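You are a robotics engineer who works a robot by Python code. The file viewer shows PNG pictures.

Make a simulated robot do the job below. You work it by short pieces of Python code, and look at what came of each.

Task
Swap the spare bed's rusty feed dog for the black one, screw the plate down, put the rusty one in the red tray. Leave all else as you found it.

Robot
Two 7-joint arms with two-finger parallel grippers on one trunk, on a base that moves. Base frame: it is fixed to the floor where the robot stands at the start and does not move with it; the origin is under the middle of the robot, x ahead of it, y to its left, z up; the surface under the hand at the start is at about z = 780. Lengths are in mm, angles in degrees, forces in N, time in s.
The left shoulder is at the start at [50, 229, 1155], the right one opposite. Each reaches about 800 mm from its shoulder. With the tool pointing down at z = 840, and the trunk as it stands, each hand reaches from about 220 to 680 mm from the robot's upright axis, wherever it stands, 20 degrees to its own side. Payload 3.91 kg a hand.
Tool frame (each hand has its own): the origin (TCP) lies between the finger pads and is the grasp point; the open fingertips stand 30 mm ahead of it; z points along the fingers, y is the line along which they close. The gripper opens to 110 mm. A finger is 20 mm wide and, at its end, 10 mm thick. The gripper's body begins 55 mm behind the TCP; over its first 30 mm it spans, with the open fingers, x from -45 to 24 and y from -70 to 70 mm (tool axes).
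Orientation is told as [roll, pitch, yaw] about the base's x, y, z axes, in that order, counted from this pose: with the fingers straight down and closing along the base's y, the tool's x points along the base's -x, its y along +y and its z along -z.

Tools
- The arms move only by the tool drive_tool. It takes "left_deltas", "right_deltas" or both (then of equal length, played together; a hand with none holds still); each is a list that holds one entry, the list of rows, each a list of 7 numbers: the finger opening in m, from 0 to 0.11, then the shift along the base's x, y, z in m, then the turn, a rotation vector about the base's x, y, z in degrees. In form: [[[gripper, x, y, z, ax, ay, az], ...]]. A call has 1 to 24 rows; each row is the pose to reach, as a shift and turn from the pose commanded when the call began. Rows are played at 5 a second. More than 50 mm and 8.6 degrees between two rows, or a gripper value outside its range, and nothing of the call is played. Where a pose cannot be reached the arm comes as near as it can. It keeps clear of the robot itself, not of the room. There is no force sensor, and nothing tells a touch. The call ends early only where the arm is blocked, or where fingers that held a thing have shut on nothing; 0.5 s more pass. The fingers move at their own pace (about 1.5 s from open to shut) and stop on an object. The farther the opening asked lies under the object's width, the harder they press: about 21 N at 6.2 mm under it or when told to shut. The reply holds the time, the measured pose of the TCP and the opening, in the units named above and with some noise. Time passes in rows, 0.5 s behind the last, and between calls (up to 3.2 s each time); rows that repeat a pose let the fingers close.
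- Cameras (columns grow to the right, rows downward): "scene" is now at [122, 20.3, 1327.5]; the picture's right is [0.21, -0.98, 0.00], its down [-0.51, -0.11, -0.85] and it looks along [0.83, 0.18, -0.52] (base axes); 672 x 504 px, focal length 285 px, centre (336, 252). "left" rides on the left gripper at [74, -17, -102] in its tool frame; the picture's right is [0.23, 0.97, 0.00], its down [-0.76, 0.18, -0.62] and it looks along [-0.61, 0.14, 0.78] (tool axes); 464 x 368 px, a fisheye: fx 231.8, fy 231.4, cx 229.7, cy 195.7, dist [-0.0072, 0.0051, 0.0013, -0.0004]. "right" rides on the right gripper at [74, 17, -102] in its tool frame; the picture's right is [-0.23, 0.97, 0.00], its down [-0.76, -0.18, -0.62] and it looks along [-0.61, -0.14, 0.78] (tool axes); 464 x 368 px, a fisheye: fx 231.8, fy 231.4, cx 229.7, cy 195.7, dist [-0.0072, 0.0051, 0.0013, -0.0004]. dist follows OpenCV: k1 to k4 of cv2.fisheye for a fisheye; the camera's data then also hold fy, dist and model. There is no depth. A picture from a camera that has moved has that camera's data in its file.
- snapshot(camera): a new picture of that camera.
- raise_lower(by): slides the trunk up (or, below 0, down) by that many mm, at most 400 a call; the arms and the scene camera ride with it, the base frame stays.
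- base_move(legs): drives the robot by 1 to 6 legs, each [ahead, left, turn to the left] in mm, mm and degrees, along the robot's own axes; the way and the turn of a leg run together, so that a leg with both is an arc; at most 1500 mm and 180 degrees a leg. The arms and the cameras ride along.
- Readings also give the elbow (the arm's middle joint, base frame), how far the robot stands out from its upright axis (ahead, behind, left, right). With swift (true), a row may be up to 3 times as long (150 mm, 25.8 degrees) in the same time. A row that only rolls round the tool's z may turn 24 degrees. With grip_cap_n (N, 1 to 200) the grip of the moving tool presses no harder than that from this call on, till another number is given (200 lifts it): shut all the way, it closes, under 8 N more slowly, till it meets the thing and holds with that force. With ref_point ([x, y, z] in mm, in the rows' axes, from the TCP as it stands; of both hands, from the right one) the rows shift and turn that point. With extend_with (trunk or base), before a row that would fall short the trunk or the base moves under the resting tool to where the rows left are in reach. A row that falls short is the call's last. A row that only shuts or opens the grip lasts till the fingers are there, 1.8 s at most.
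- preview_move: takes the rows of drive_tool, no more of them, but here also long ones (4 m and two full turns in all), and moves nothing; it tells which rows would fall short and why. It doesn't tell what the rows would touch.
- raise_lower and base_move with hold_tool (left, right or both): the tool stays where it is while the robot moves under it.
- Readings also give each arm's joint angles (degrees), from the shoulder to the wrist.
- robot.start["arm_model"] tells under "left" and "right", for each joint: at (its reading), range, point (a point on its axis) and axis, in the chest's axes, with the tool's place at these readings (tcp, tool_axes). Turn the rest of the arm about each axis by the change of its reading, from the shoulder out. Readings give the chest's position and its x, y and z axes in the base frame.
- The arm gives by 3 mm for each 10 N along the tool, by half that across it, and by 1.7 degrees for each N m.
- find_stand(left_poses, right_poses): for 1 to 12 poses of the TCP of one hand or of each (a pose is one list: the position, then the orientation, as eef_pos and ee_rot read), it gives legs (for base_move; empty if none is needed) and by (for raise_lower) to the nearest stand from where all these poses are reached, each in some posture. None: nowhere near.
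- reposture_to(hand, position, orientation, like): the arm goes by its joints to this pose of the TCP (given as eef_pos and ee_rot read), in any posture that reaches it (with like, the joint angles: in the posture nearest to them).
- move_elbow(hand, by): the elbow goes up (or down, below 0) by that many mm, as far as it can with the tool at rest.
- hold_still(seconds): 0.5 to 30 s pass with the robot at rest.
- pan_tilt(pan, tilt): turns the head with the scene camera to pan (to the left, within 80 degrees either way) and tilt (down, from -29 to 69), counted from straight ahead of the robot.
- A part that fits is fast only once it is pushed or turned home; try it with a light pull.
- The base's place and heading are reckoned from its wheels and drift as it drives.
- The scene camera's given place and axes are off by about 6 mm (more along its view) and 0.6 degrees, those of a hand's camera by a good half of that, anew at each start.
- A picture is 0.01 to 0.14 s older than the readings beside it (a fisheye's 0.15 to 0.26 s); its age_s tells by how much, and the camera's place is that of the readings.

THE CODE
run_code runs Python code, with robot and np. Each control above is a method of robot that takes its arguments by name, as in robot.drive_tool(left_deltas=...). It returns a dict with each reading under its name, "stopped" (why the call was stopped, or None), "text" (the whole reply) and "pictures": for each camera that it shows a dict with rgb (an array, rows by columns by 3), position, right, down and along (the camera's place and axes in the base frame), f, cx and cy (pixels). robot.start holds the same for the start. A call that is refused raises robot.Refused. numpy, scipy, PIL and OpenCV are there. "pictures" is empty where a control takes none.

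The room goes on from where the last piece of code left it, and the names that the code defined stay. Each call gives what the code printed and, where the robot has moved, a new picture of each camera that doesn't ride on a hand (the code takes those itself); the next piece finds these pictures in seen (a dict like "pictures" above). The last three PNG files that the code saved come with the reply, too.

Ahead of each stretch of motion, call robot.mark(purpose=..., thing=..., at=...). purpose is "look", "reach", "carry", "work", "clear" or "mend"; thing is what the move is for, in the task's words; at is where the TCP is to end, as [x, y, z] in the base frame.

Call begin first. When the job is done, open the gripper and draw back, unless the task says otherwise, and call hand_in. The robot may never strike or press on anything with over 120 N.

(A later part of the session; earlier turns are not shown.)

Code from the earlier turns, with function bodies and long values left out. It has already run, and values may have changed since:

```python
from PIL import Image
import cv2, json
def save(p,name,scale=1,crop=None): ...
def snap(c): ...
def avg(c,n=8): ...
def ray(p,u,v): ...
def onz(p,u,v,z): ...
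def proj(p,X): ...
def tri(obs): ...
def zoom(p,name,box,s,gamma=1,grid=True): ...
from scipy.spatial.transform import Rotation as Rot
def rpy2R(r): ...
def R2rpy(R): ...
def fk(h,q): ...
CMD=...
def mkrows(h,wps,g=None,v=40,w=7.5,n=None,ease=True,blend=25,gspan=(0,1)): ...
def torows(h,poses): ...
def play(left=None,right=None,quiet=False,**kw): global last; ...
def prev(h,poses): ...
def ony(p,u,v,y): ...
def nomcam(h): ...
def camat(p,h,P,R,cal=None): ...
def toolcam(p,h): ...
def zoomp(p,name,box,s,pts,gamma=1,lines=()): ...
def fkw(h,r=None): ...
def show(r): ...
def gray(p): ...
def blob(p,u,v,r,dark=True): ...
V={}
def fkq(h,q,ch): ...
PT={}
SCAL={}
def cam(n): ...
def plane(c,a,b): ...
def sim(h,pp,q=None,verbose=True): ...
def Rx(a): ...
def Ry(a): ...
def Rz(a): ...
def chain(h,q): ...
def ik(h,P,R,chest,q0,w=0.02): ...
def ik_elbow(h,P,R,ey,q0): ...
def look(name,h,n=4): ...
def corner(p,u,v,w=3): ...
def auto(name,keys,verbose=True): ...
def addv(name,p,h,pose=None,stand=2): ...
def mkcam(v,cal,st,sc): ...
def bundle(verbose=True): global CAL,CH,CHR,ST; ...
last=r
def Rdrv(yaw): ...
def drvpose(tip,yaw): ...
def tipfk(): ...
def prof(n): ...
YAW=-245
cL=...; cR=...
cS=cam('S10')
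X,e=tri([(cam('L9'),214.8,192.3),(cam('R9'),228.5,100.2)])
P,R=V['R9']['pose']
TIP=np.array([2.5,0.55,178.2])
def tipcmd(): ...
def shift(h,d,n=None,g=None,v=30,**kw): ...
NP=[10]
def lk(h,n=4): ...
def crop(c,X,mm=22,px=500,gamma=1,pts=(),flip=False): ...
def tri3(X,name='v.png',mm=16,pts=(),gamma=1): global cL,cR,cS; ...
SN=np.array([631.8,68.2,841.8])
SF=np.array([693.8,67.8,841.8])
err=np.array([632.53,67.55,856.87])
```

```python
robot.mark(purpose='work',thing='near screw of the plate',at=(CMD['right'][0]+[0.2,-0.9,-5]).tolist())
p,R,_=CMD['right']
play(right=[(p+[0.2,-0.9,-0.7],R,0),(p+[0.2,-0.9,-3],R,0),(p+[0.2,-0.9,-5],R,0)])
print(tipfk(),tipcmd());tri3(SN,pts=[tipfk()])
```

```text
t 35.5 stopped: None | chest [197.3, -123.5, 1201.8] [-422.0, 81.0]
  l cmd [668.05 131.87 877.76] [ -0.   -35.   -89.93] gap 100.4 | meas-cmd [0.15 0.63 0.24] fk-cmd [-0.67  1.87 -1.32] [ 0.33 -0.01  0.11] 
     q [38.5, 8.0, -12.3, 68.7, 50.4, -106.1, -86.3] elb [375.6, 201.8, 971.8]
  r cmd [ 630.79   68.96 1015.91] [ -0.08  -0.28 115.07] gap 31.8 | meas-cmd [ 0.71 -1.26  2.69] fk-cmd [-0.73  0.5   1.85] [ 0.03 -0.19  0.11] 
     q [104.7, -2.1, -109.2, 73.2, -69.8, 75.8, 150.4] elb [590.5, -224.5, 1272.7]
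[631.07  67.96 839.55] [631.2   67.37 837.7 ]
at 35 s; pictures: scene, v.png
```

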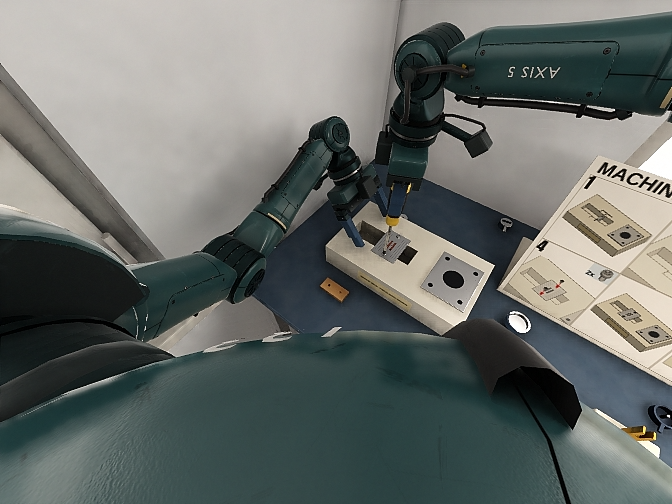

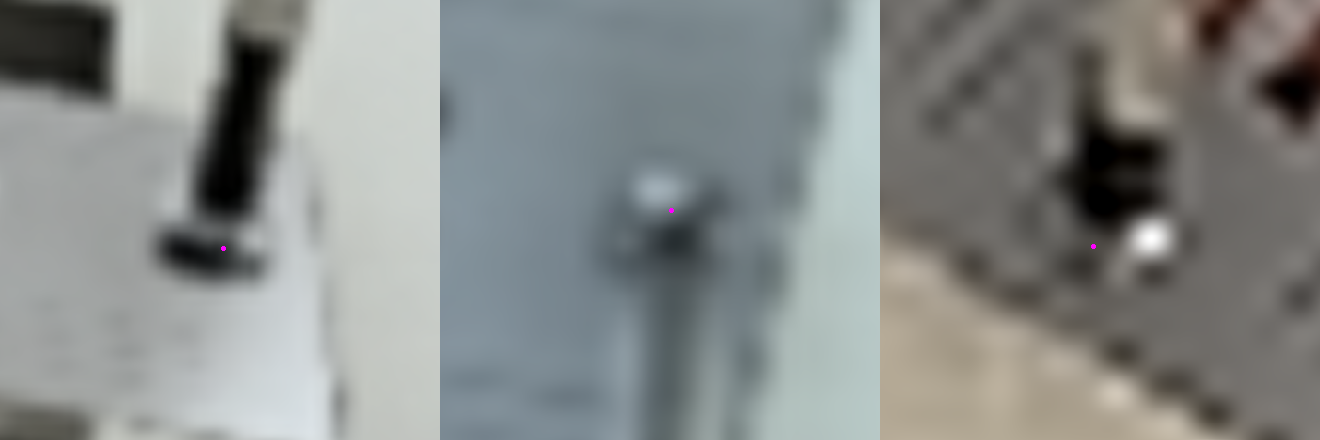

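```python
def turn(tip,y1,dz=0,step=20,quiet=False):
    global YAW
    n=int(np.ceil(abs(y1-YAW)/step))+1; t0=tipcmd();tip=np.array(tip,float)
    sp=np.ones(n);sp[0]=.5;sp[-1]=.5;ss=np.cumsum(sp)/sp.sum()
    pp=[drvpose(t0+(tip-t0)*min(1,(i+1)/2)+[0,0,dz*s],YAW+(y1-YAW)*s) for i,s in enumerate(ss)]
    play(right=pp,quiet=True);YAW=y1
    if not quiet: print('t',last['time'],'yaw',YAW,'tipfk',tipfk(),'cmd',tipcmd(),'roterr',Rot.from_matrix(fkw('right')[1]@CMD['right'][1].T).as_rotvec(degrees=True),'gap',last['right_finger_gap'],'q',last['right_joint angles'])
turn([631.6,67.9,836.5],-125,0.2)
tri3(SN,pts=[tipfk()]);save(cR,'r.png',2)
```

```text
t 37.4 yaw -125 tipfk [632.48  68.71 838.47] cmd [631.6  67.9 836.7] roterr [ 0.29 -0.13  0.38] gap 31.8 q [98.5, -0.1, -100.7, 73.4, -78.6, 82.2, 31.8]
at 37 s; pictures: scene, v.png, r.png
```

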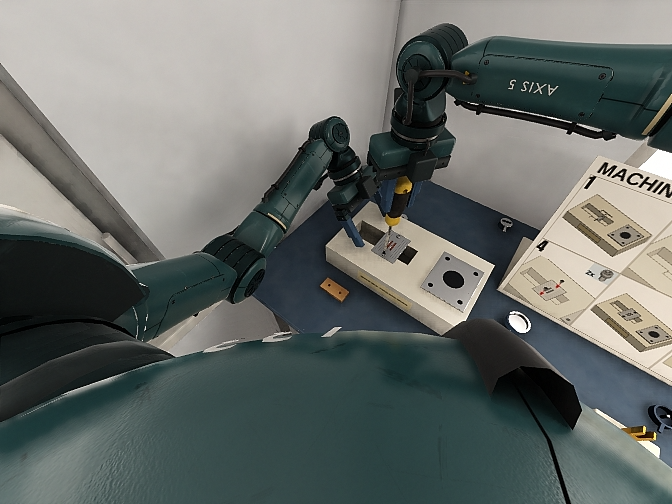

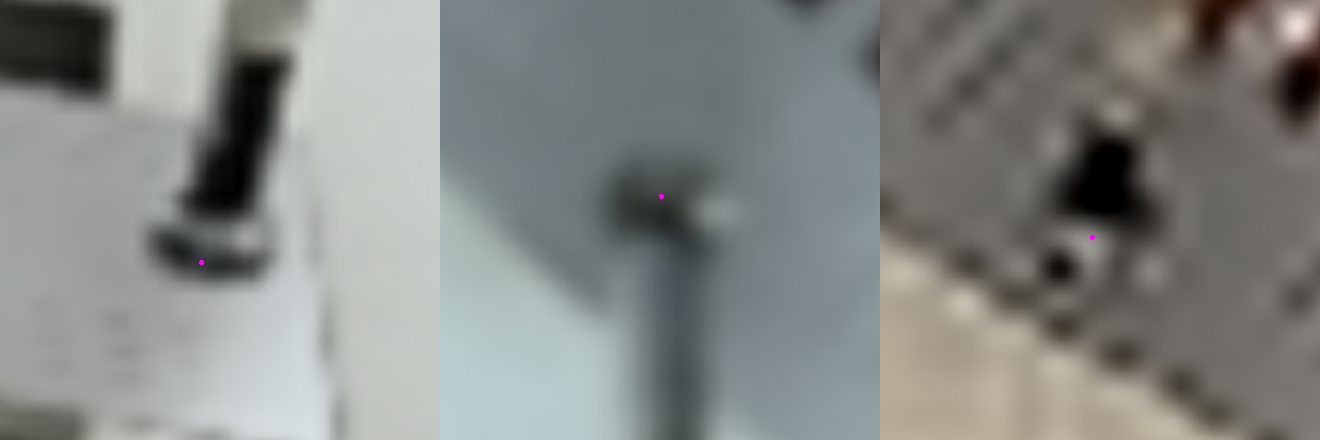

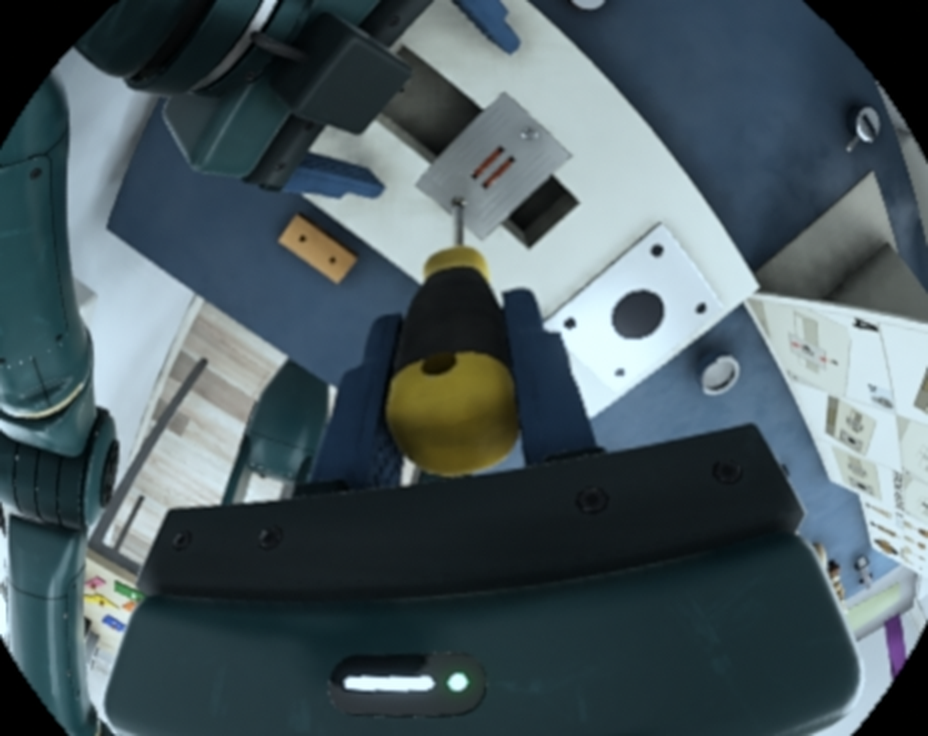

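```python
def capinfo(c):
    a=np.asarray(c['rgb'],float); yel=((a[...,0]+a[...,1])/2-a[...,2])/(a.sum(2)/3+20)
    big=cv2.resize(yel.astype(np.float32),None,fx=8,fy=8,interpolation=cv2.INTER_CUBIC); m=big>0.35
    out=[]
    for v0,v1 in((160,245),(112,150)):
        mm=m[v0*8:v1*8,185*8:270*8]; yy,xx=np.nonzero(mm); out+= [xx.mean()/8+185,yy.mean()/8+v0,(yy.max() if v0==160 else yy.min())/8+v0]
    return np.array(out)
for n in ('R7','R9','R10','R12','R15','R18'): print(n,capinfo(V[n]['p']))
turn([631.4,67.8,837.0],65,0.4)
tri3(SN,pts=[tipfk()]);print(capinfo(cR))
```

```text
R7 [226.33 205.55 237.38 227.19 130.25 123.62]
R9 [226.24 205.45 237.38 227.58 130.48 123.12]
R10 [226.66 204.98 236.12 227.36 130.77 122.88]
R12 [226.66 205.02 236.38 227.45 130.73 122.88]
R15 [226.66 205.02 236.25 227.44 130.77 122.88]
R18 [226.76 205.76 237.38 228.8  130.32 123.75]
t 39.9 yaw 65 tipfk [630.52  69.   839.72] cmd [631.4  67.8 837.4] roterr [0.04 0.13 0.2 ] gap 31.8 q [93.9, -0.1, -94.1, 72.5, -85.1, 87.0, -157.6]
[225.9  205.51 236.38 228.61 130.31 123.  ]
at 40 s; pictures: scene, v.png
```

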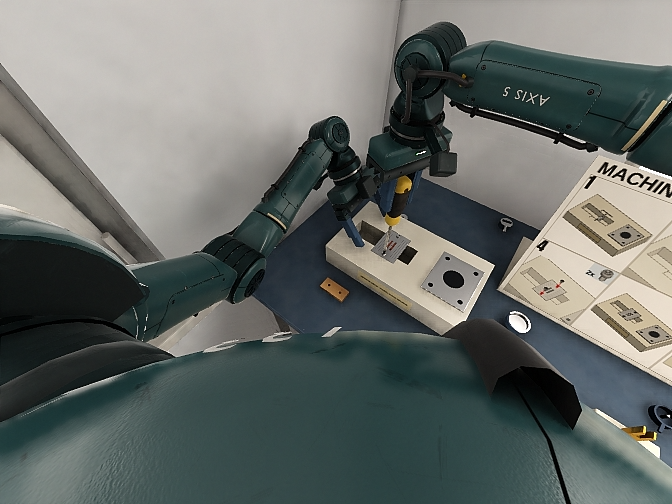

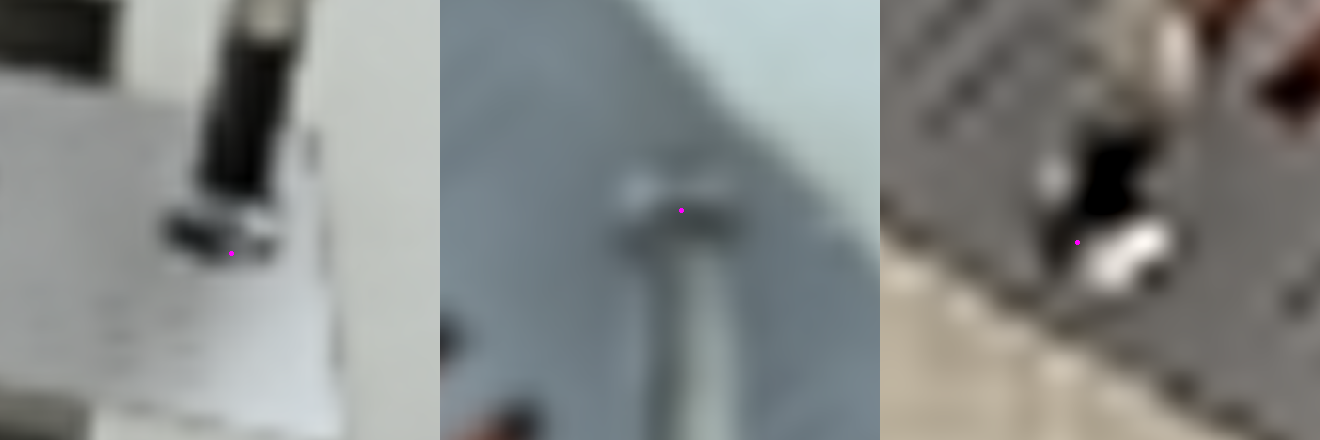

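```python
def lift_rewind(z,y1,xy=None,step=22):
    global YAW
    t0=tipcmd();t1=np.r_[t0[:2] if xy is None else xy,z]
    n=int(np.ceil(abs(y1-YAW)/step))+1
    sp=np.ones(n);sp[0]=.5;sp[-1]=.5;ss=np.cumsum(sp)/sp.sum();ta=np.r_[t0[:2],z]
    pp=[drvpose((t0+ta)/2+[0,0,1],YAW),drvpose(ta,YAW)]+[drvpose(ta+(t1-ta)*s,YAW+(y1-YAW)*s) for s in ss]
    play(right=pp,quiet=True);YAW=y1
    print('t',last['time'],'yaw',YAW,'tipfk',tipfk(),'cmd',tipcmd(),'q',last['right_joint angles'])
def strip(cs,X,name='v.png',mm=14,px=330,gamma=1):
    Image.fromarray(np.hstack([crop(c,X,mm,px,gamma,flip=True) for c in cs])).save(name)
lift_rewind(848,-208)
tri3(SN,pts=[tipfk()]);hist=[cam('L10'),cL];strip(hist,SN,'h.png')
```

```text
t 43.5 yaw -208 tipfk [630.45  68.21 848.54] cmd [631.4  67.8 848. ] q [104.5, -1.8, -107.3, 72.7, -70.1, 77.9, 113.2]
at 43 s; pictures: scene, v.png, h.png
```

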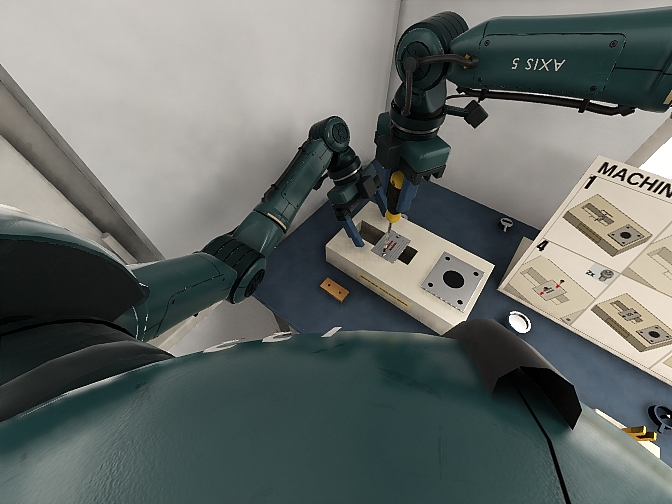

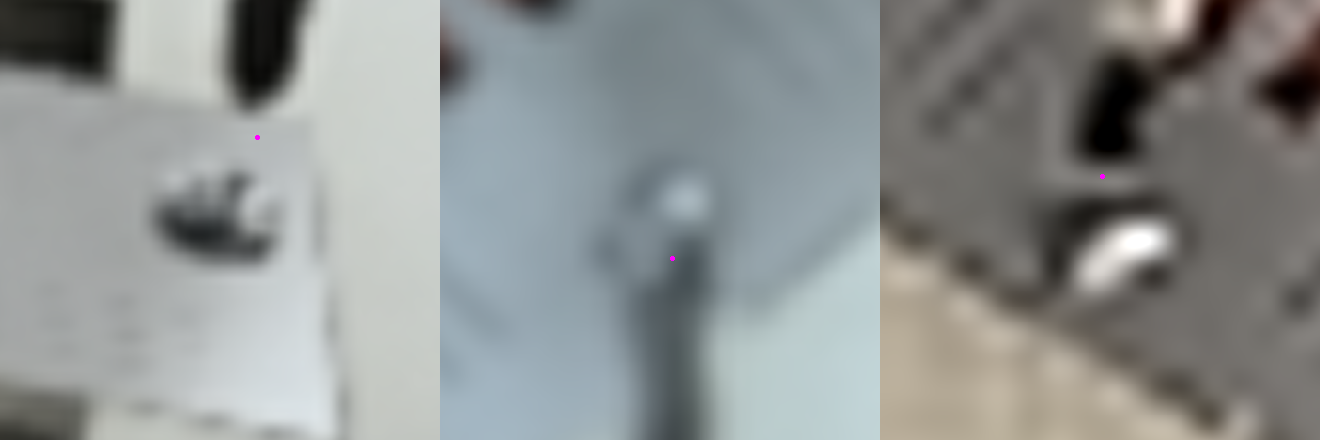

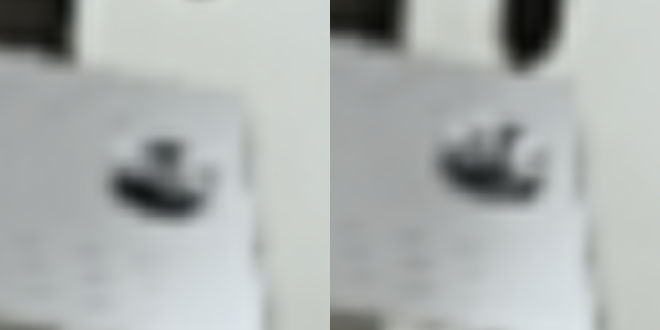

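```python
def reg(c,ref='L10',box=(185,120,240,196)):
    r=cam(ref);x0,y0,x1,y1=box
    a=gray(r)[y0:y1,x0:x1].astype(np.float32);b=gray(c).astype(np.float32)
    W=np.array([[1,0,x0],[0,1,y0]],np.float32)
    cc,W=cv2.findTransformECC(a,b,W,cv2.MOTION_TRANSLATION,(3,100,1e-5),None,1)
    d=W[:,2]-[x0,y0];q=dict(r);q['rgb']=c['rgb'];q['cx']=r['cx']+d[0];q['cy']=r['cy']+d[1];q['d']=d;return q
def seat(xy,z):
    t0=tipcmd();t1=np.r_[xy,z]
    play(right=[drvpose(np.r_[xy,t0[2]+(z-t0[2])*f],YAW) for f in(.4,.75,1)],quiet=True);print('seat tipfk',tipfk(),'cmd',tipcmd())
hist=[cam('L10'),reg(cL)];print(hist[1]['d'])
seat([631.8,67.9],837.4);a=reg(lk('left'))
turn([631.6,67.8,837.4],65,0.6);b=reg(lk('left'))
strip(hist+[a,b],SN,'h.png');print(a['d'],b['d'],capinfo(lk('right')))
```

```text
[ 0.31 -0.19]
seat tipfk [631.28  68.26 839.5 ] cmd [631.8  67.9 837.4]
t 47.8 yaw 65 tipfk [631.71  68.28 840.8 ] cmd [631.6  67.8 838. ] roterr [ 0.12  0.1  -0.07] gap 31.8 q [94.4, 0.1, -94.6, 72.6, -84.5, 86.6, -157.5]
[ 0.55 -0.41] [ 0.59 -0.35] [225.89 205.54 236.62 228.54 130.18 122.88]
at 48 s; pictures: scene, h.png
```

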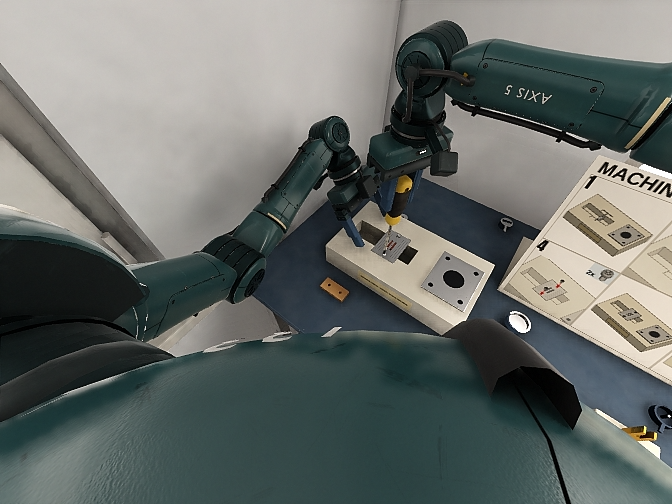

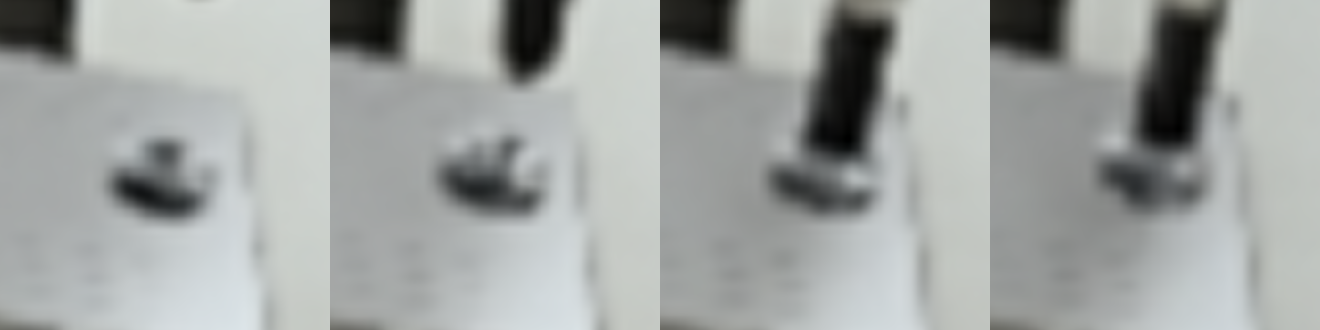

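```python
def rollrows(ta,tb,y0,y1,step=23):
    n=int(np.ceil(abs(y1-y0)/step))+1
    sp=np.ones(n);sp[0]=.5;sp[-1]=.5;ss=np.cumsum(sp)/sp.sum();ta=np.array(ta,float);tb=np.array(tb,float)
    return [drvpose(ta+(tb-ta)*s,y0+(y1-y0)*s) for s in ss]
def stroke(xy,z,y0,y1,dz,up=9.5):
    global YAW
    t0=tipcmd();ta=np.r_[xy,z+up]
    pp=[drvpose(t0+[0,0,up*.65],YAW),drvpose(ta,YAW)]+rollrows(ta,ta,YAW,y0)
    play(right=pp,quiet=True);YAW=y0
    a=lk('left',3)
    pp=[drvpose(np.r_[xy,z+up*f],YAW) for f in(.55,.2,0)]+rollrows(np.r_[xy,z],np.r_[xy,z+dz],y0,y1,21.5)
    play(right=pp,quiet=True);YAW=y1
    print('t',last['time'],'tipfk',tipfk(),'cmd',tipcmd(),'roterr',Rot.from_matrix(fkw('right')[1]@CMD['right'][1].T).as_rotvec(degrees=True),'gap',last['right_finger_gap'],'j7',last['right_joint angles'][6],capinfo(lk('right',1)))
    return a,lk('left',3)
def sheet(rows,X,name='h.png',mm=12,px=260):
    n=max(len(r) for r in rows)
    Image.fromarray(np.vstack([np.hstack([crop(c,X,mm,px,flip=True) for c in r]+[np.zeros((px,px,3),np.uint8)]*(n-len(r))) for r in rows])).save(name)
hs=[b,b];z=838.2
for i in range(2):
    a,b=stroke([631.7,67.9],z,-207,65,0.55);z+=.55;hist.append(reg(a));hs.append(reg(b))
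sheet([hist,hs],SN+[0,0,3])
```

```text
t 55.2 tipfk [631.03  68.47 839.86] cmd [631.7   67.9  838.75] roterr [0.18 0.52 0.24] gap 31.8 j7 -158.2 [225.91 205.5  236.5  228.2  130.13 122.75]
t 62.5 tipfk [631.51  68.24 841.02] cmd [631.7  67.9 839.3] roterr [ 0.04 -0.02 -0.03] gap 31.8 j7 -157.4 [225.93 205.46 236.38 228.33 130.14 122.5 ]
at 62 s; pictures: scene, h.png
```

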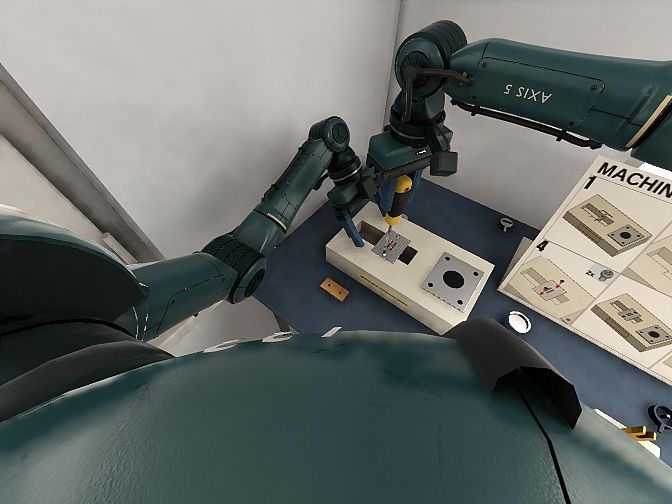

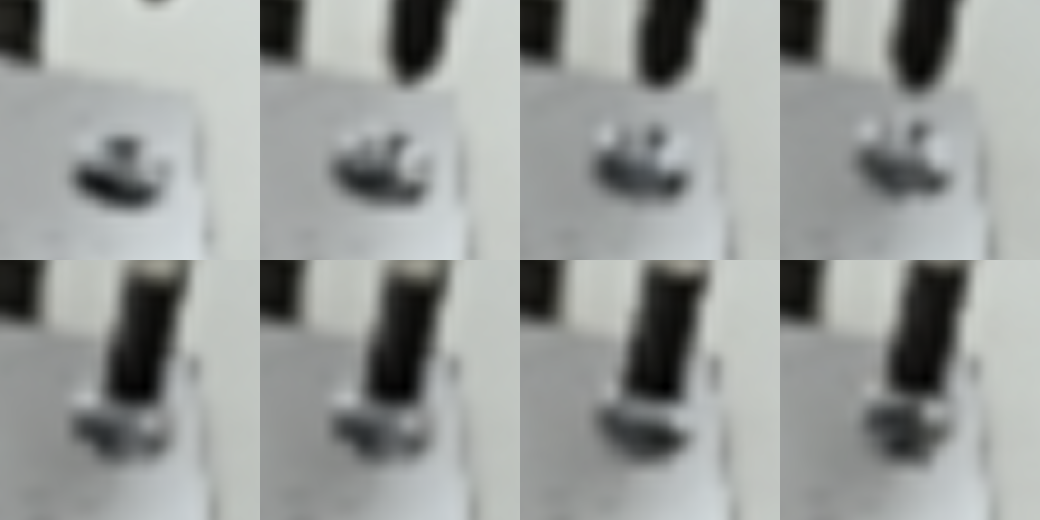

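```python
from scipy.ndimage import map_coordinates
def patch(c,X,w=6.5,zl=-4.5,zh=2.5):
    d=X-c['position'];d/=np.linalg.norm(d);ex=np.cross(d,[0,0,1.]);ex/=np.linalg.norm(ex)
    a,b=np.meshgrid(np.arange(-w,w+.01,.25),np.arange(zl,zh,.25))
    uv=proj(c,X+a[...,None]*ex+b[...,None]*np.array([0,0,1.]))
    g=map_coordinates(gray(c),[uv[...,1],uv[...,0]],order=1);g=g-g.mean();return g/np.linalg.norm(g)
def rise(c0,c1,X):
    t=patch(c0,X);best=max(((t*patch(c1,X+[dx,0,dz])).sum(),dx,dz) for dx in np.arange(-1.5,1.6,.25) for dz in np.arange(-2.5,2.5,.05));return np.array(best)
def rewind(xy,z,y0,up=9.5):
    global YAW
    t0=tipcmd();ta=np.r_[xy,z+up]
    play(right=[drvpose(t0+[0,0,up*.65],YAW),drvpose(ta,YAW)]+rollrows(ta,ta,YAW,y0),quiet=True);YAW=y0
def drive(xy,z,y1,dz):
    global YAW
    up=tipcmd()[2]-z
    play(right=[drvpose(np.r_[xy,z+up*f],YAW) for f in(.55,.2,0)]+rollrows(np.r_[xy,z],np.r_[xy,z+dz],YAW,y1,21.5),quiet=True);YAW=y1
    print('t',last['time'],'tipfk',tipfk(),'cmd',tipcmd(),'roterr',Rot.from_matrix(fkw('right')[1]@CMD['right'][1].T).as_rotvec(degrees=True),'gap',last['right_finger_gap'],'j7',last['right_joint angles'][6],capinfo(lk('right',1)))
H=0
for i in range(len(hist)-1):
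    r_=rise(hist[i],hist[i+1],SN+[0,0,H]);H+=r_[2];print(r_,H)
for i in range(3):
    rewind([631.7,67.9],z,-207,10.5);hist.append(reg(lk('left')))
    r_=rise(hist[-2],hist[-1],SN+[0,0,H]);H+=r_[2];print(r_,H)
    if r_[2]<.25 or r_[0]<.8 or abs(r_[1])>.6: break
    drive([631.7,67.9],z,65,.55);z+=.55;hs.append(reg(lk('left')))
sheet([hist[-5:],hs[-5:]],SN+[0,0,4])
```

```text
[ 0.96 -0.25  0.35] 0.3499999999999899
[0.97 0.25 0.45] 0.7999999999999794
[ 0.98 -0.25  0.4 ] 1.199999999999969
[0.94 0.   0.7 ] 1.8999999999999577
t 69.9 tipfk [631.15  69.2  840.9 ] cmd [631.7   67.9  839.85] roterr [0.23 0.29 0.22] gap 31.8 j7 -158.0 [225.85 205.5  236.5  228.76 130.   122.38]
[0.96 0.   0.45] 2.3499999999999472
t 77.0 tipfk [631.41  68.66 841.92] cmd [631.7  67.9 840.4] roterr [0.22 0.26 0.45] gap 31.8 j7 -158.2 [225.84 205.46 236.62 228.63 129.97 122.38]
[0.92 0.75 0.55] 2.8999999999999364
at 80 s; pictures: scene, h.png
```

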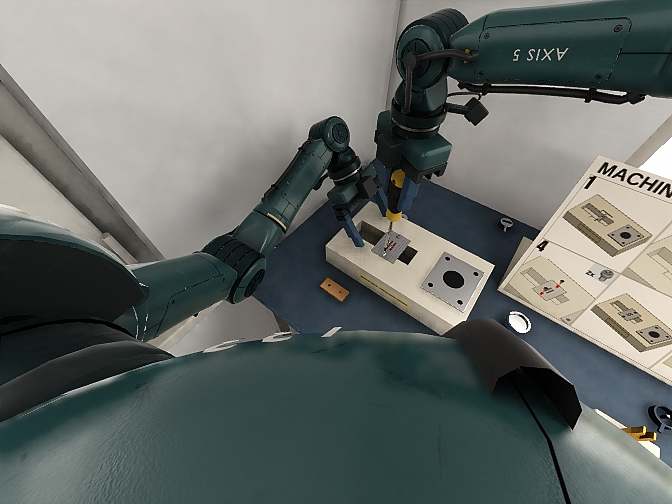

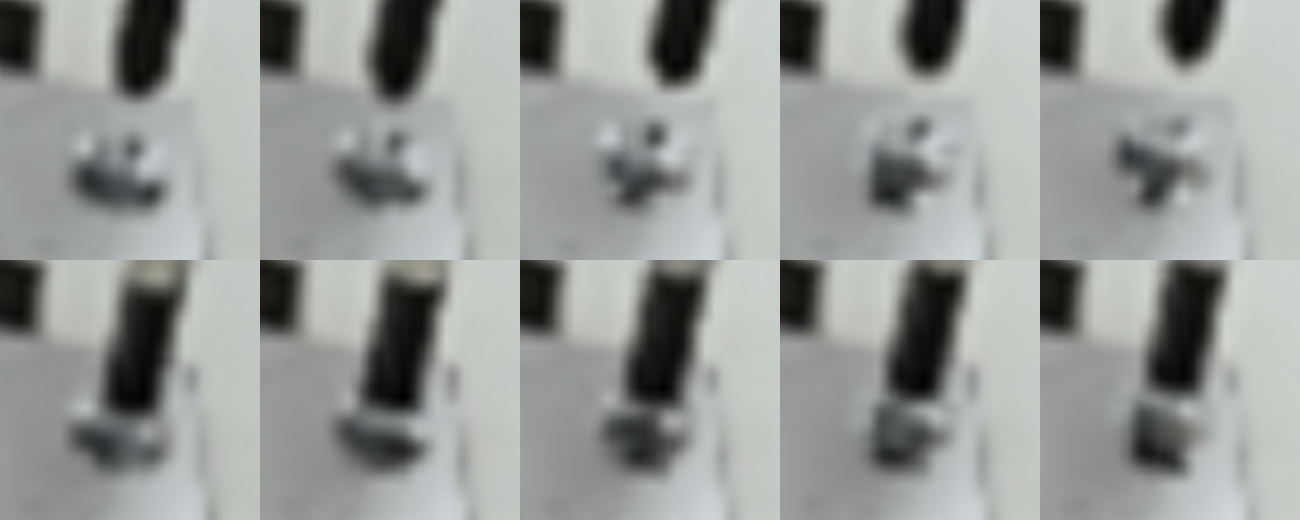

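```python
NS=6
for i in range(3):
    drive([631.7,67.8],z,65,.55);z+=.55;hs.append(reg(lk('left')));NS+=1
    rewind([631.7,67.8],z,-207,10.5);hist.append(reg(lk('left')))
    r_=rise(hist[-2],hist[-1],SN+[0,0,H]);H+=r_[2];print(NS,r_,H)
    if r_[2]<.25 or r_[0]<.8 or abs(r_[1])>.8: break
sheet([hist[-5:],hs[-5:]],SN+[0,0,5])
```

```text
t 84.3 tipfk [631.33  68.67 842.29] cmd [631.7   67.8  840.95] roterr [0.36 0.02 0.41] gap 31.8 j7 -157.8 [225.85 205.44 236.38 228.61 129.94 122.38]
7 [ 0.95 -0.75  0.05] 2.9499999999999273
at 88 s; pictures: scene, h.png
```

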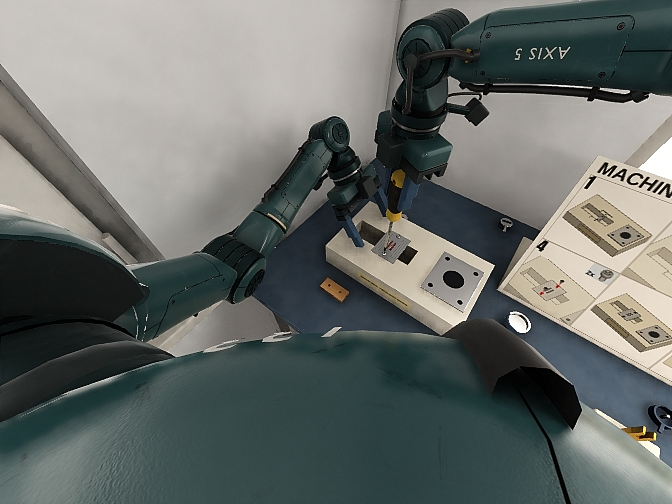

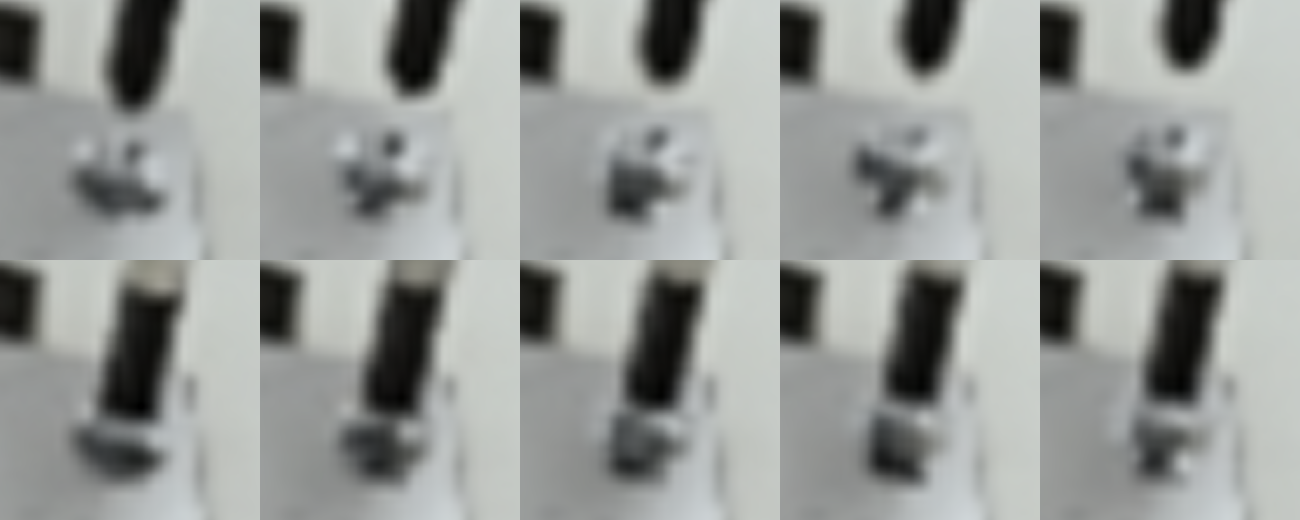

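```python
histN,hsN=hist,hs
t0=tipcmd();t1=np.array([693.7,67.5,851.5]);t2=np.array([693.7,67.5,843.8])
robot.mark(purpose='reach',thing='far screw of the plate',at=drvpose(t2,-245)[0].tolist())
ss=prof(7)
play(right=[drvpose(t0+(t1-t0)*s,YAW+(-245-YAW)*s) for s in ss]+[drvpose(t1+(t2-t1)*f,-245) for f in(.6,1)]);YAW=-245
print(tipfk(),tipcmd());tri3(SF,pts=[SF,tipfk()])
```

```text
t 89.7 stopped: None | chest [197.6, -125.0, 1201.7] [-422.0, 81.0]
  l cmd [668.05 131.87 877.76] [ -0.   -35.   -89.93] gap 100.4 | meas-cmd [1.05 1.03 0.14] fk-cmd [-0.89  1.53 -0.68] [0.25 0.02 0.09] 
     q [38.5, 8.0, -12.3, 68.8, 50.5, -106.2, -86.2] elb [375.6, 202.7, 971.7]
  r cmd [ 693.29   69.09 1022.01] [ -0.08  -0.28 115.  ] gap 31.8 | meas-cmd [ 1.61 -3.49  0.29] fk-cmd [ 0.11 -0.88 -0.09] [-0.11  0.2   0.2 ] 
     q [105.8, -6.2, -117.5, 56.6, -59.7, 75.8, 135.1] elb [579.5, -205.7, 1276.5]
[693.2   66.3  843.71] [693.7  67.5 843.8]
at 90 s; pictures: scene, v.png
```

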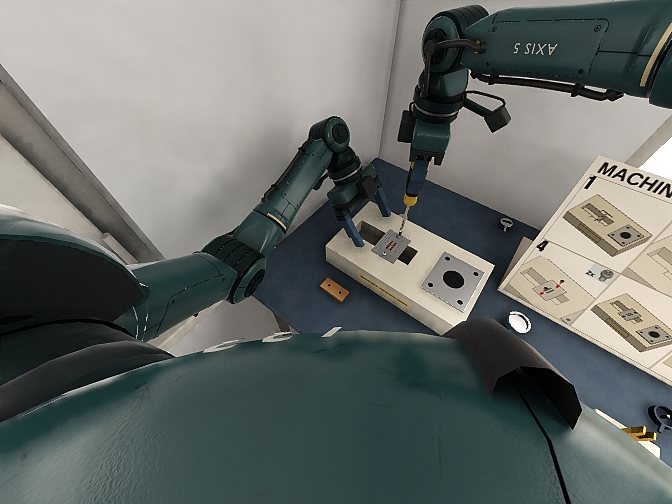

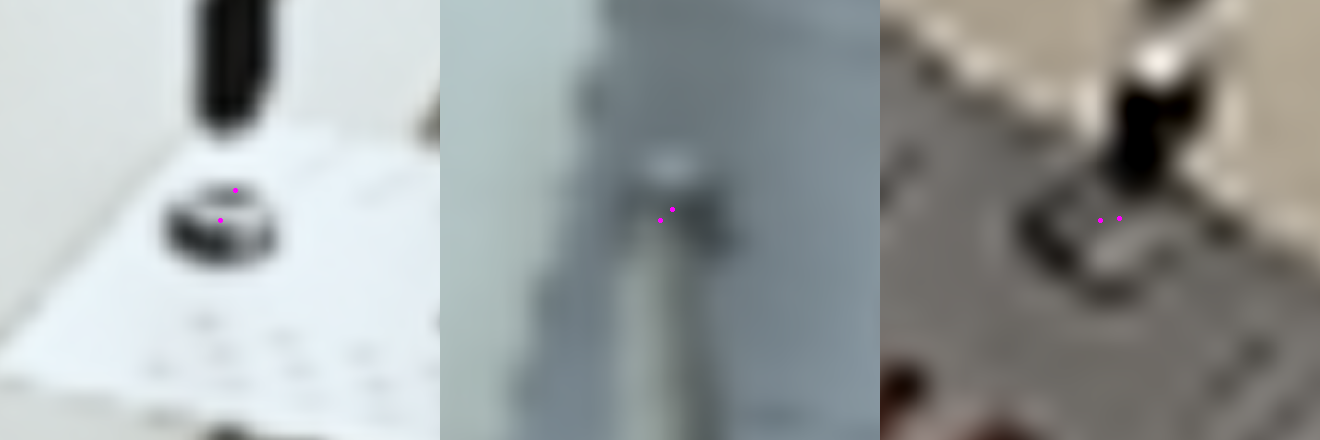

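```python
def regpts(c,keys,verbose=True):
    ds=[]
    for k in keys:
        u,v=proj(c,PT[k]); s=c['f']/np.linalg.norm(PT[k]-c['position'])
        rad={'h':4.6,'b':1.8,'w':2.4}.get(k[0])
        m=blob(c,u,v,rad*s+2.5) if rad else corner(c,u,v)
        d=np.array(m)-[u,v]
        if 1e-3<np.abs(d).max()<4: ds.append(d)
    d=np.median(ds,0);q=dict(c);q['cx']=c['cx']+d[0];q['cy']=c['cy']+d[1]
    if verbose: print('reg',d,np.array(ds).round(1).tolist())
    return q
def multi(items,name='v.png'):
    ims=[]
    for it in items:
        c,X,r,s=it[:4];g=it[4] if len(it)>4 else 1;pts=it[5] if len(it)>5 else [];ln=it[6] if len(it)>6 else []
        u,v=np.round(proj(c,X)).astype(int) if len(X)==3 else X
        zoomp(c,'_t.jpg',(u-r,v-r,u+r,v+r),s,pts,g,ln);ims.append(Image.open('_t.jpg').copy());print('box',(int(u-r),int(v-r)),'s',s,'x0',sum(i.width for i in ims[:-1]))
    im=Image.new('RGB',(sum(i.width for i in ims),max(i.height for i in ims)));x=0
    for i in ims: im.paste(i,(x,0));x+=i.width
    im.save(name)
a=reg(cL);b=regpts(cR,['tNR','tFR','tFL','bob','hNL','wR']);c=regpts(cS,['tNR','tFR','hNL','hFL'])
ax=[[SF+[0,0,-3],SF+[0,0,30]]]
multi([(a,SF+[0,0,6],16,14,1,[SF],ax),(b,SF+[0,0,6],16,14,1,[SF],[[SF,SF+[0,0,90]]]),(c,SF+[0,0,6],14,16,1,[SF],[[SF,SF+[0,0,60]]])])
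```

```text
reg [1.19 0.18] [[1.2, 0.5], [1.7, 0.2], [2.0, -0.3], [0.8, 0.8], [0.4, -0.5]]
reg [0.01 0.05] [[-0.1, 0.1], [0.1, 0.1], [0.2, -0.0], [-0.1, -0.2]]
box (231, 171) s 14 x0 0
box (213, 86) s 14 x0 448
box (385, 220) s 16 x0 896
at 90 s; pictures: v.png
```

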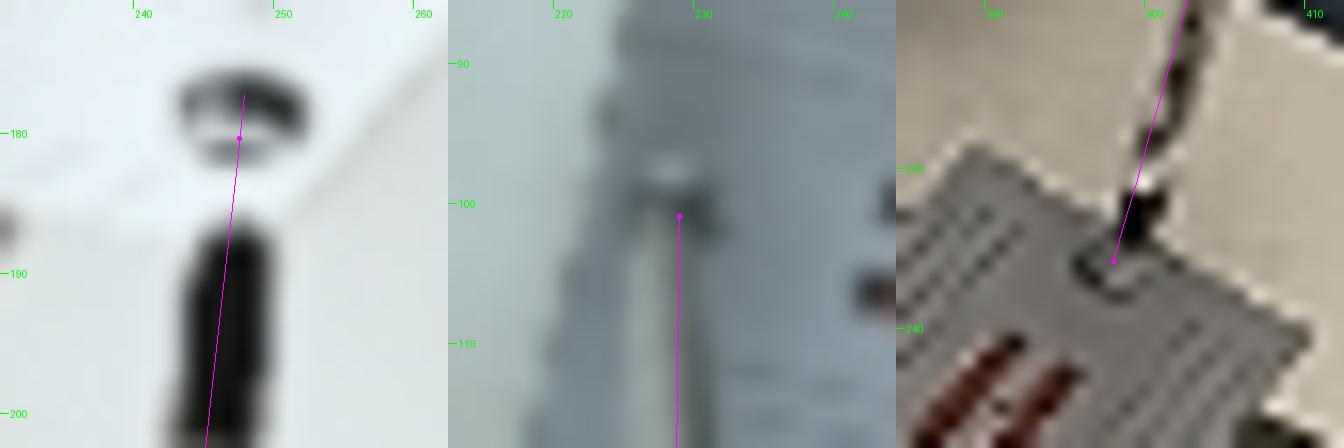

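```python
hist=[a];hs=[];XYF=[693.2,68.2]
robot.mark(purpose='work',thing='far screw of the plate',at=drvpose(np.r_[XYF,836.3],-245)[0].tolist())
seat(XYF,836.3)
def check(S,name='v.png'):
    global cL,cR,cS
    cL=reg(lk('left'));cR=lk('right');cS=regpts(lk('scene'),['tNR','tFR','hNL','hFL'],False)
    multi([(cL,S+[0,0,6],16,14,1,[S],[[S+[0,0,12],S+[0,0,30]]]),(cR,S+[0,0,6],16,14),(cS,S+[0,0,6],14,16,1,[S],[[S+[0,0,12],S+[0,0,60]]])],name)
check(SF)
```

```text
seat tipfk [693.09  68.26 839.13] cmd [693.2  68.2 836.3]
box (231, 170) s 14 x0 0
box (212, 86) s 14 x0 448
box (385, 220) s 16 x0 896
at 91 s; pictures: scene, v.png
```

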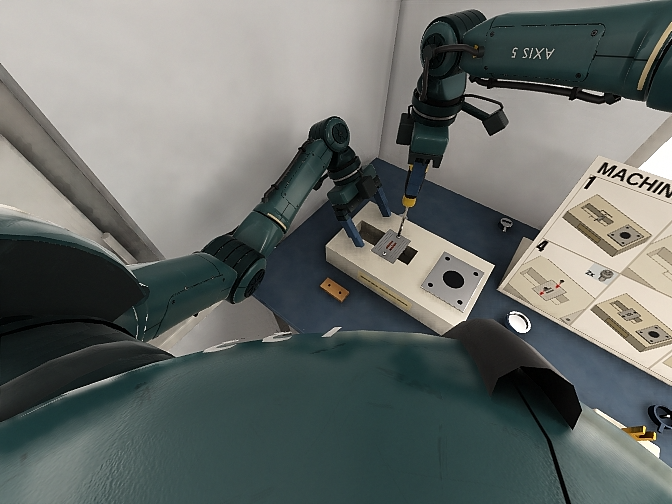

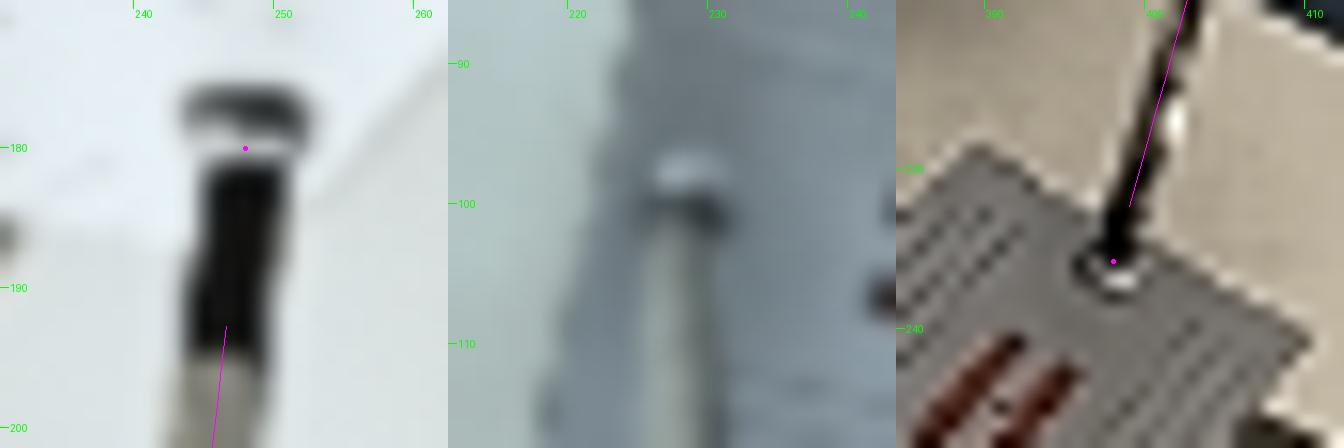

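```python
def band(c,S):
    zs=np.arange(6,24,.05);uv=proj(c,S+zs[:,None]*np.array([0,0,1.]));g=map_coordinates(gray(c),[uv[:,1],uv[:,0]],order=1)
    lo=g[:40].min();hi=np.median(g[-60:]);return zs[np.argmax(g>(lo+hi)/2)].round(2)
print('near bands',[band(c,SN) for c in hsN]);print('far start',band(cL,SF))
z=836.5;turn(np.r_[XYF,z],50,.55,21.5);z+=.55;hs.append(reg(lk('left')));NS=1;H=0;print(band(hs[-1],SF))
for i in range(3):
    rewind(XYF,z,-222,10.5);hist.append(reg(lk('left')))
    r_=rise(hist[-2],hist[-1],SF+[0,0,H]);H+=r_[2];print(NS,r_,H)
    if r_[2]<.1 or r_[0]<.8 or abs(r_[1])>.8: break
    drive(XYF,z,50,.53);z+=.53;hs.append(reg(lk('left')));NS+=1;print(band(hs[-1],SF))
sheet([hist[-5:],hs[-5:]],SF+[0,0,4])
```

```text
near bands [np.float64(13.8), np.float64(13.8), np.float64(14.35), np.float64(15.25), np.float64(15.7), np.float64(16.15), np.float64(16.25)]
far start 13.8
t 94.0 yaw 50 tipfk [692.82  69.08 839.  ] cmd [693.2   68.2  837.05] roterr [0.02 0.07 0.24] gap 31.8 q [94.9, -3.3, -97.7, 56.2, -81.6, 85.9, -156.1]
13.55
1 [ 0.96 -0.25  0.3 ] 0.29999999999999005
t 101.4 tipfk [693.41  68.65 839.67] cmd [693.2   68.2  837.58] roterr [ 0.31 -0.06 -0.14] gap 31.8 j7 -155.5 [226.02 205.2  236.25 227.76 130.   121.75]
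13.8
2 [0.96 0.25 0.6 ] 0.899999999999979
t 108.7 tipfk [692.64  69.62 841.01] cmd [693.2   68.2  838.11] roterr [ 0.19 -0.21  0.25] gap 31.8 j7 -155.7 [226.   205.19 236.38 227.8  130.   121.62]
14.6
3 [0.98 0.   0.35] 1.249999999999969
t 115.8 tipfk [693.52  69.21 840.27] cmd [693.2   68.2  838.64] roterr [ 0.11 -0.02  0.14] gap 31.8 j7 -156.1 [225.99 205.15 236.25 227.74 129.92 121.62]
15.0
at 116 s; pictures: scene, h.png
```

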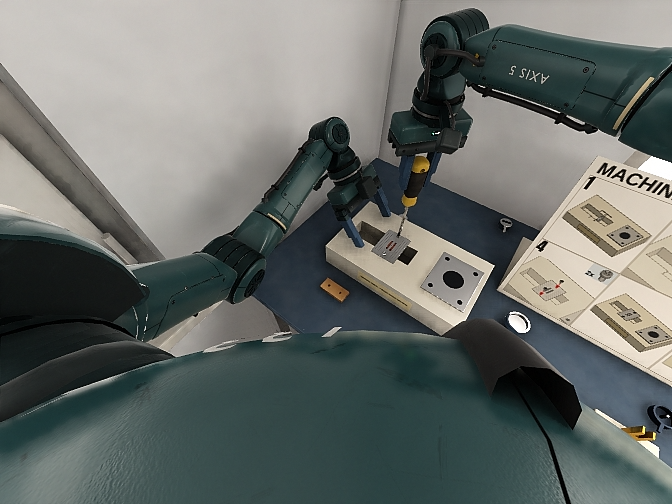

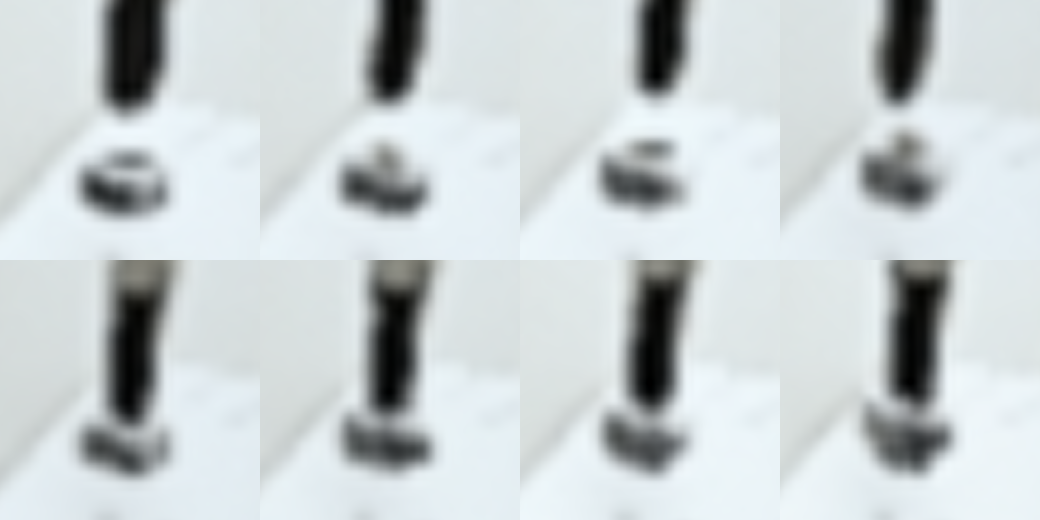

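```python
for i in range(3):
    rewind(XYF,z,-222,10.5);hist.append(reg(lk('left')))
    r_=rise(hist[-2],hist[-1],SF+[0,0,H]);H+=r_[2];print(NS,r_,H)
    if r_[0]<.8 or abs(r_[1])>1.1: break
    drive(XYF,z,50,.5);z+=.5;hs.append(reg(lk('left')));NS+=1;print(NS,band(hs[-1],SF))
sheet([hist[-5:],hs[-5:]],SF+[0,0,5])
```

```text
4 [ 0.97 -0.25  0.75] 1.9999999999999574
t 122.8 tipfk [693.39  68.74 840.73] cmd [693.2   68.2  839.14] roterr [-0.03 -0.12  0.13] gap 31.8 j7 -155.9 [225.97 205.12 236.25 227.69 129.87 121.75]
5 15.95
5 [0.97 0.   0.35] 2.3499999999999472
t 130.0 tipfk [694.06  68.35 841.45] cmd [693.2   68.2  839.64] roterr [ 0.04  0.01 -0.13] gap 31.8 j7 -155.9 [225.98 205.14 236.25 227.68 129.83 121.75]
6 16.05
6 [0.97 0.   0.4 ] 2.749999999999937
t 137.2 tipfk [693.36  69.3  842.37] cmd [693.2   68.2  840.14] roterr [0.16 0.18 0.62] gap 31.8 j7 -156.8 [225.99 205.1  236.25 227.66 129.86 121.75]
7 15.95
at 137 s; pictures: scene, h.png
```

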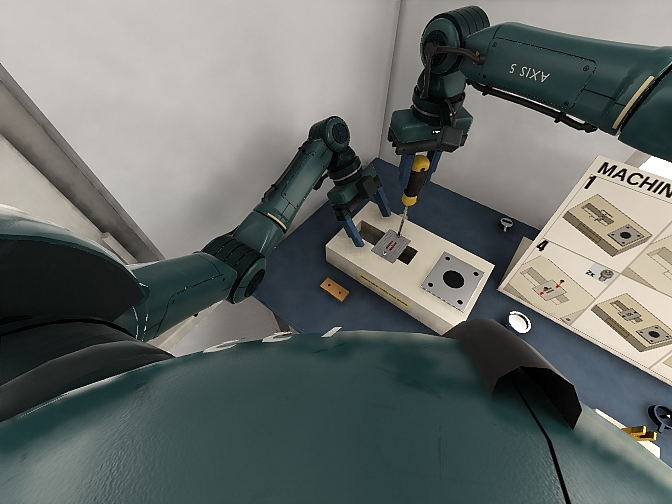

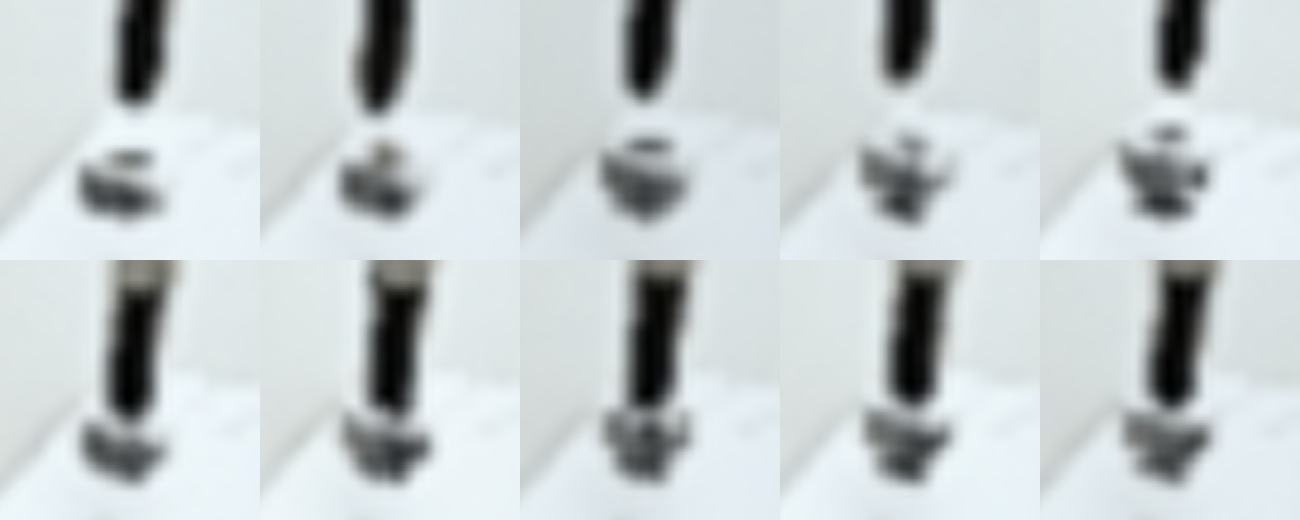

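```python
histF,hsF=hist,hs
t0=tipcmd();ta=t0+[0,0,16];tb=np.array([690,-135,885.])
pr=[drvpose(t0+[0,0,7],YAW),drvpose(ta,YAW)]+[drvpose(ta+(tb-ta)*s,YAW+(25-YAW)*s) for s in prof(7)]
sim('right',pr)
PC=np.array([662.9,68.0]);R_pl=rpy2R([0,0,-0.25])
pl=[tuple(CMD['left'])]*4+mkrows('left',[([666,105,893],Rx(-20)@rpy2R([0,0,-60])),(np.r_[PC,886],R_pl)],g=72)
sim('left',pl);print(min((p+R@[sx*10,sy*47,30])[2] for p,R,g in pl for sx in(-1,1) for sy in (-1,1)))
pr=pr+[pr[-1]]*(len(pl)-len(pr))
r=robot.preview_move(left_deltas=torows('left',pl),right_deltas=torows('right',pr));print(r['text'])
```

```text
right rows 9 q [ 104.   35.  -99.   97.  -79.   87. -129.] err 0.0 elbow end [ 597. -420. 1262.] max y -214.0 min z 1231.0
left rows 19 q [  39.   -2.  -30.   79.   18. -114.   17.] err 0.0 elbow end [392. 146. 971.] max y 203.0 min z 959.0
847.4541223232472
every row is in reach
at 137 s; pictures: scene
```

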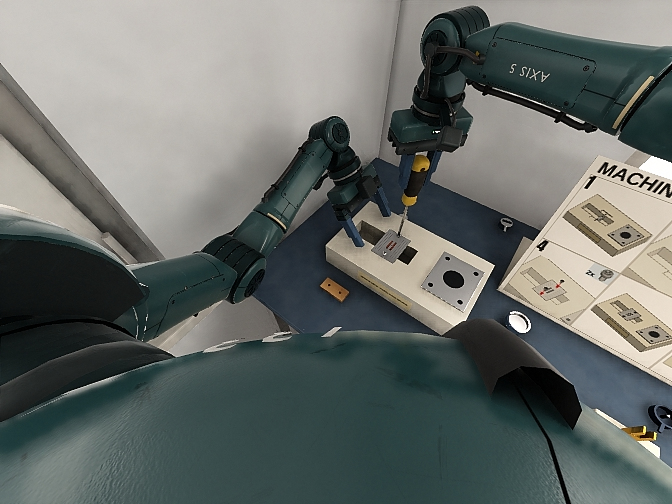

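```python
pr=[drvpose(t0+[0,0,7],YAW),drvpose(ta,YAW)]+[drvpose(ta+(tb-ta)*s,YAW) for s in prof(7)]
robot.mark(purpose='reach',thing='plate',at=[662.9,68,860])
play(left=pl,right=pr)
cL=lk('left');cR=lk('right');save(cL,'l.png',2);save(cR,'r.png',2);print(cL['name'])
zoomp(cL,'v.png',(165,80,295,215),8,[PT[k] for k in('pNL','pNR','pFL','pFR','tNR','tFR')]+[SN+[0,0,3],SF+[0,0,3]])
```

```text
t 141.4 stopped: None | chest [198.0, -123.1, 1201.4] [-422.0, 81.0]
  l cmd [662.9  68.  886. ] [ 0.    0.   -0.25] gap 72.4 | meas-cmd [ 0.2 -0.2  0. ] fk-cmd [-1.46  2.56 -0.77] [-0.13  0.19 -0.02] 
     q [39.6, -0.3, -31.4, 79.6, 21.2, -113.6, 18.6] elb [390.3, 152.9, 971.9]
  r cmd [ 691.27 -133.96 1063.21] [-0.08 -0.28 50.  ] gap 31.8 | meas-cmd [ 2.13 -1.94  1.09] fk-cmd [ 2.43 -0.2   0.04] [0.15 0.13 0.32] 
     q [103.9, 35.3, -99.2, 96.3, -78.9, 87.4, -155.2] elb [597.4, -423.0, 1264.3]
L70
at 141 s; pictures: scene, l.png, r.png, v.png
```

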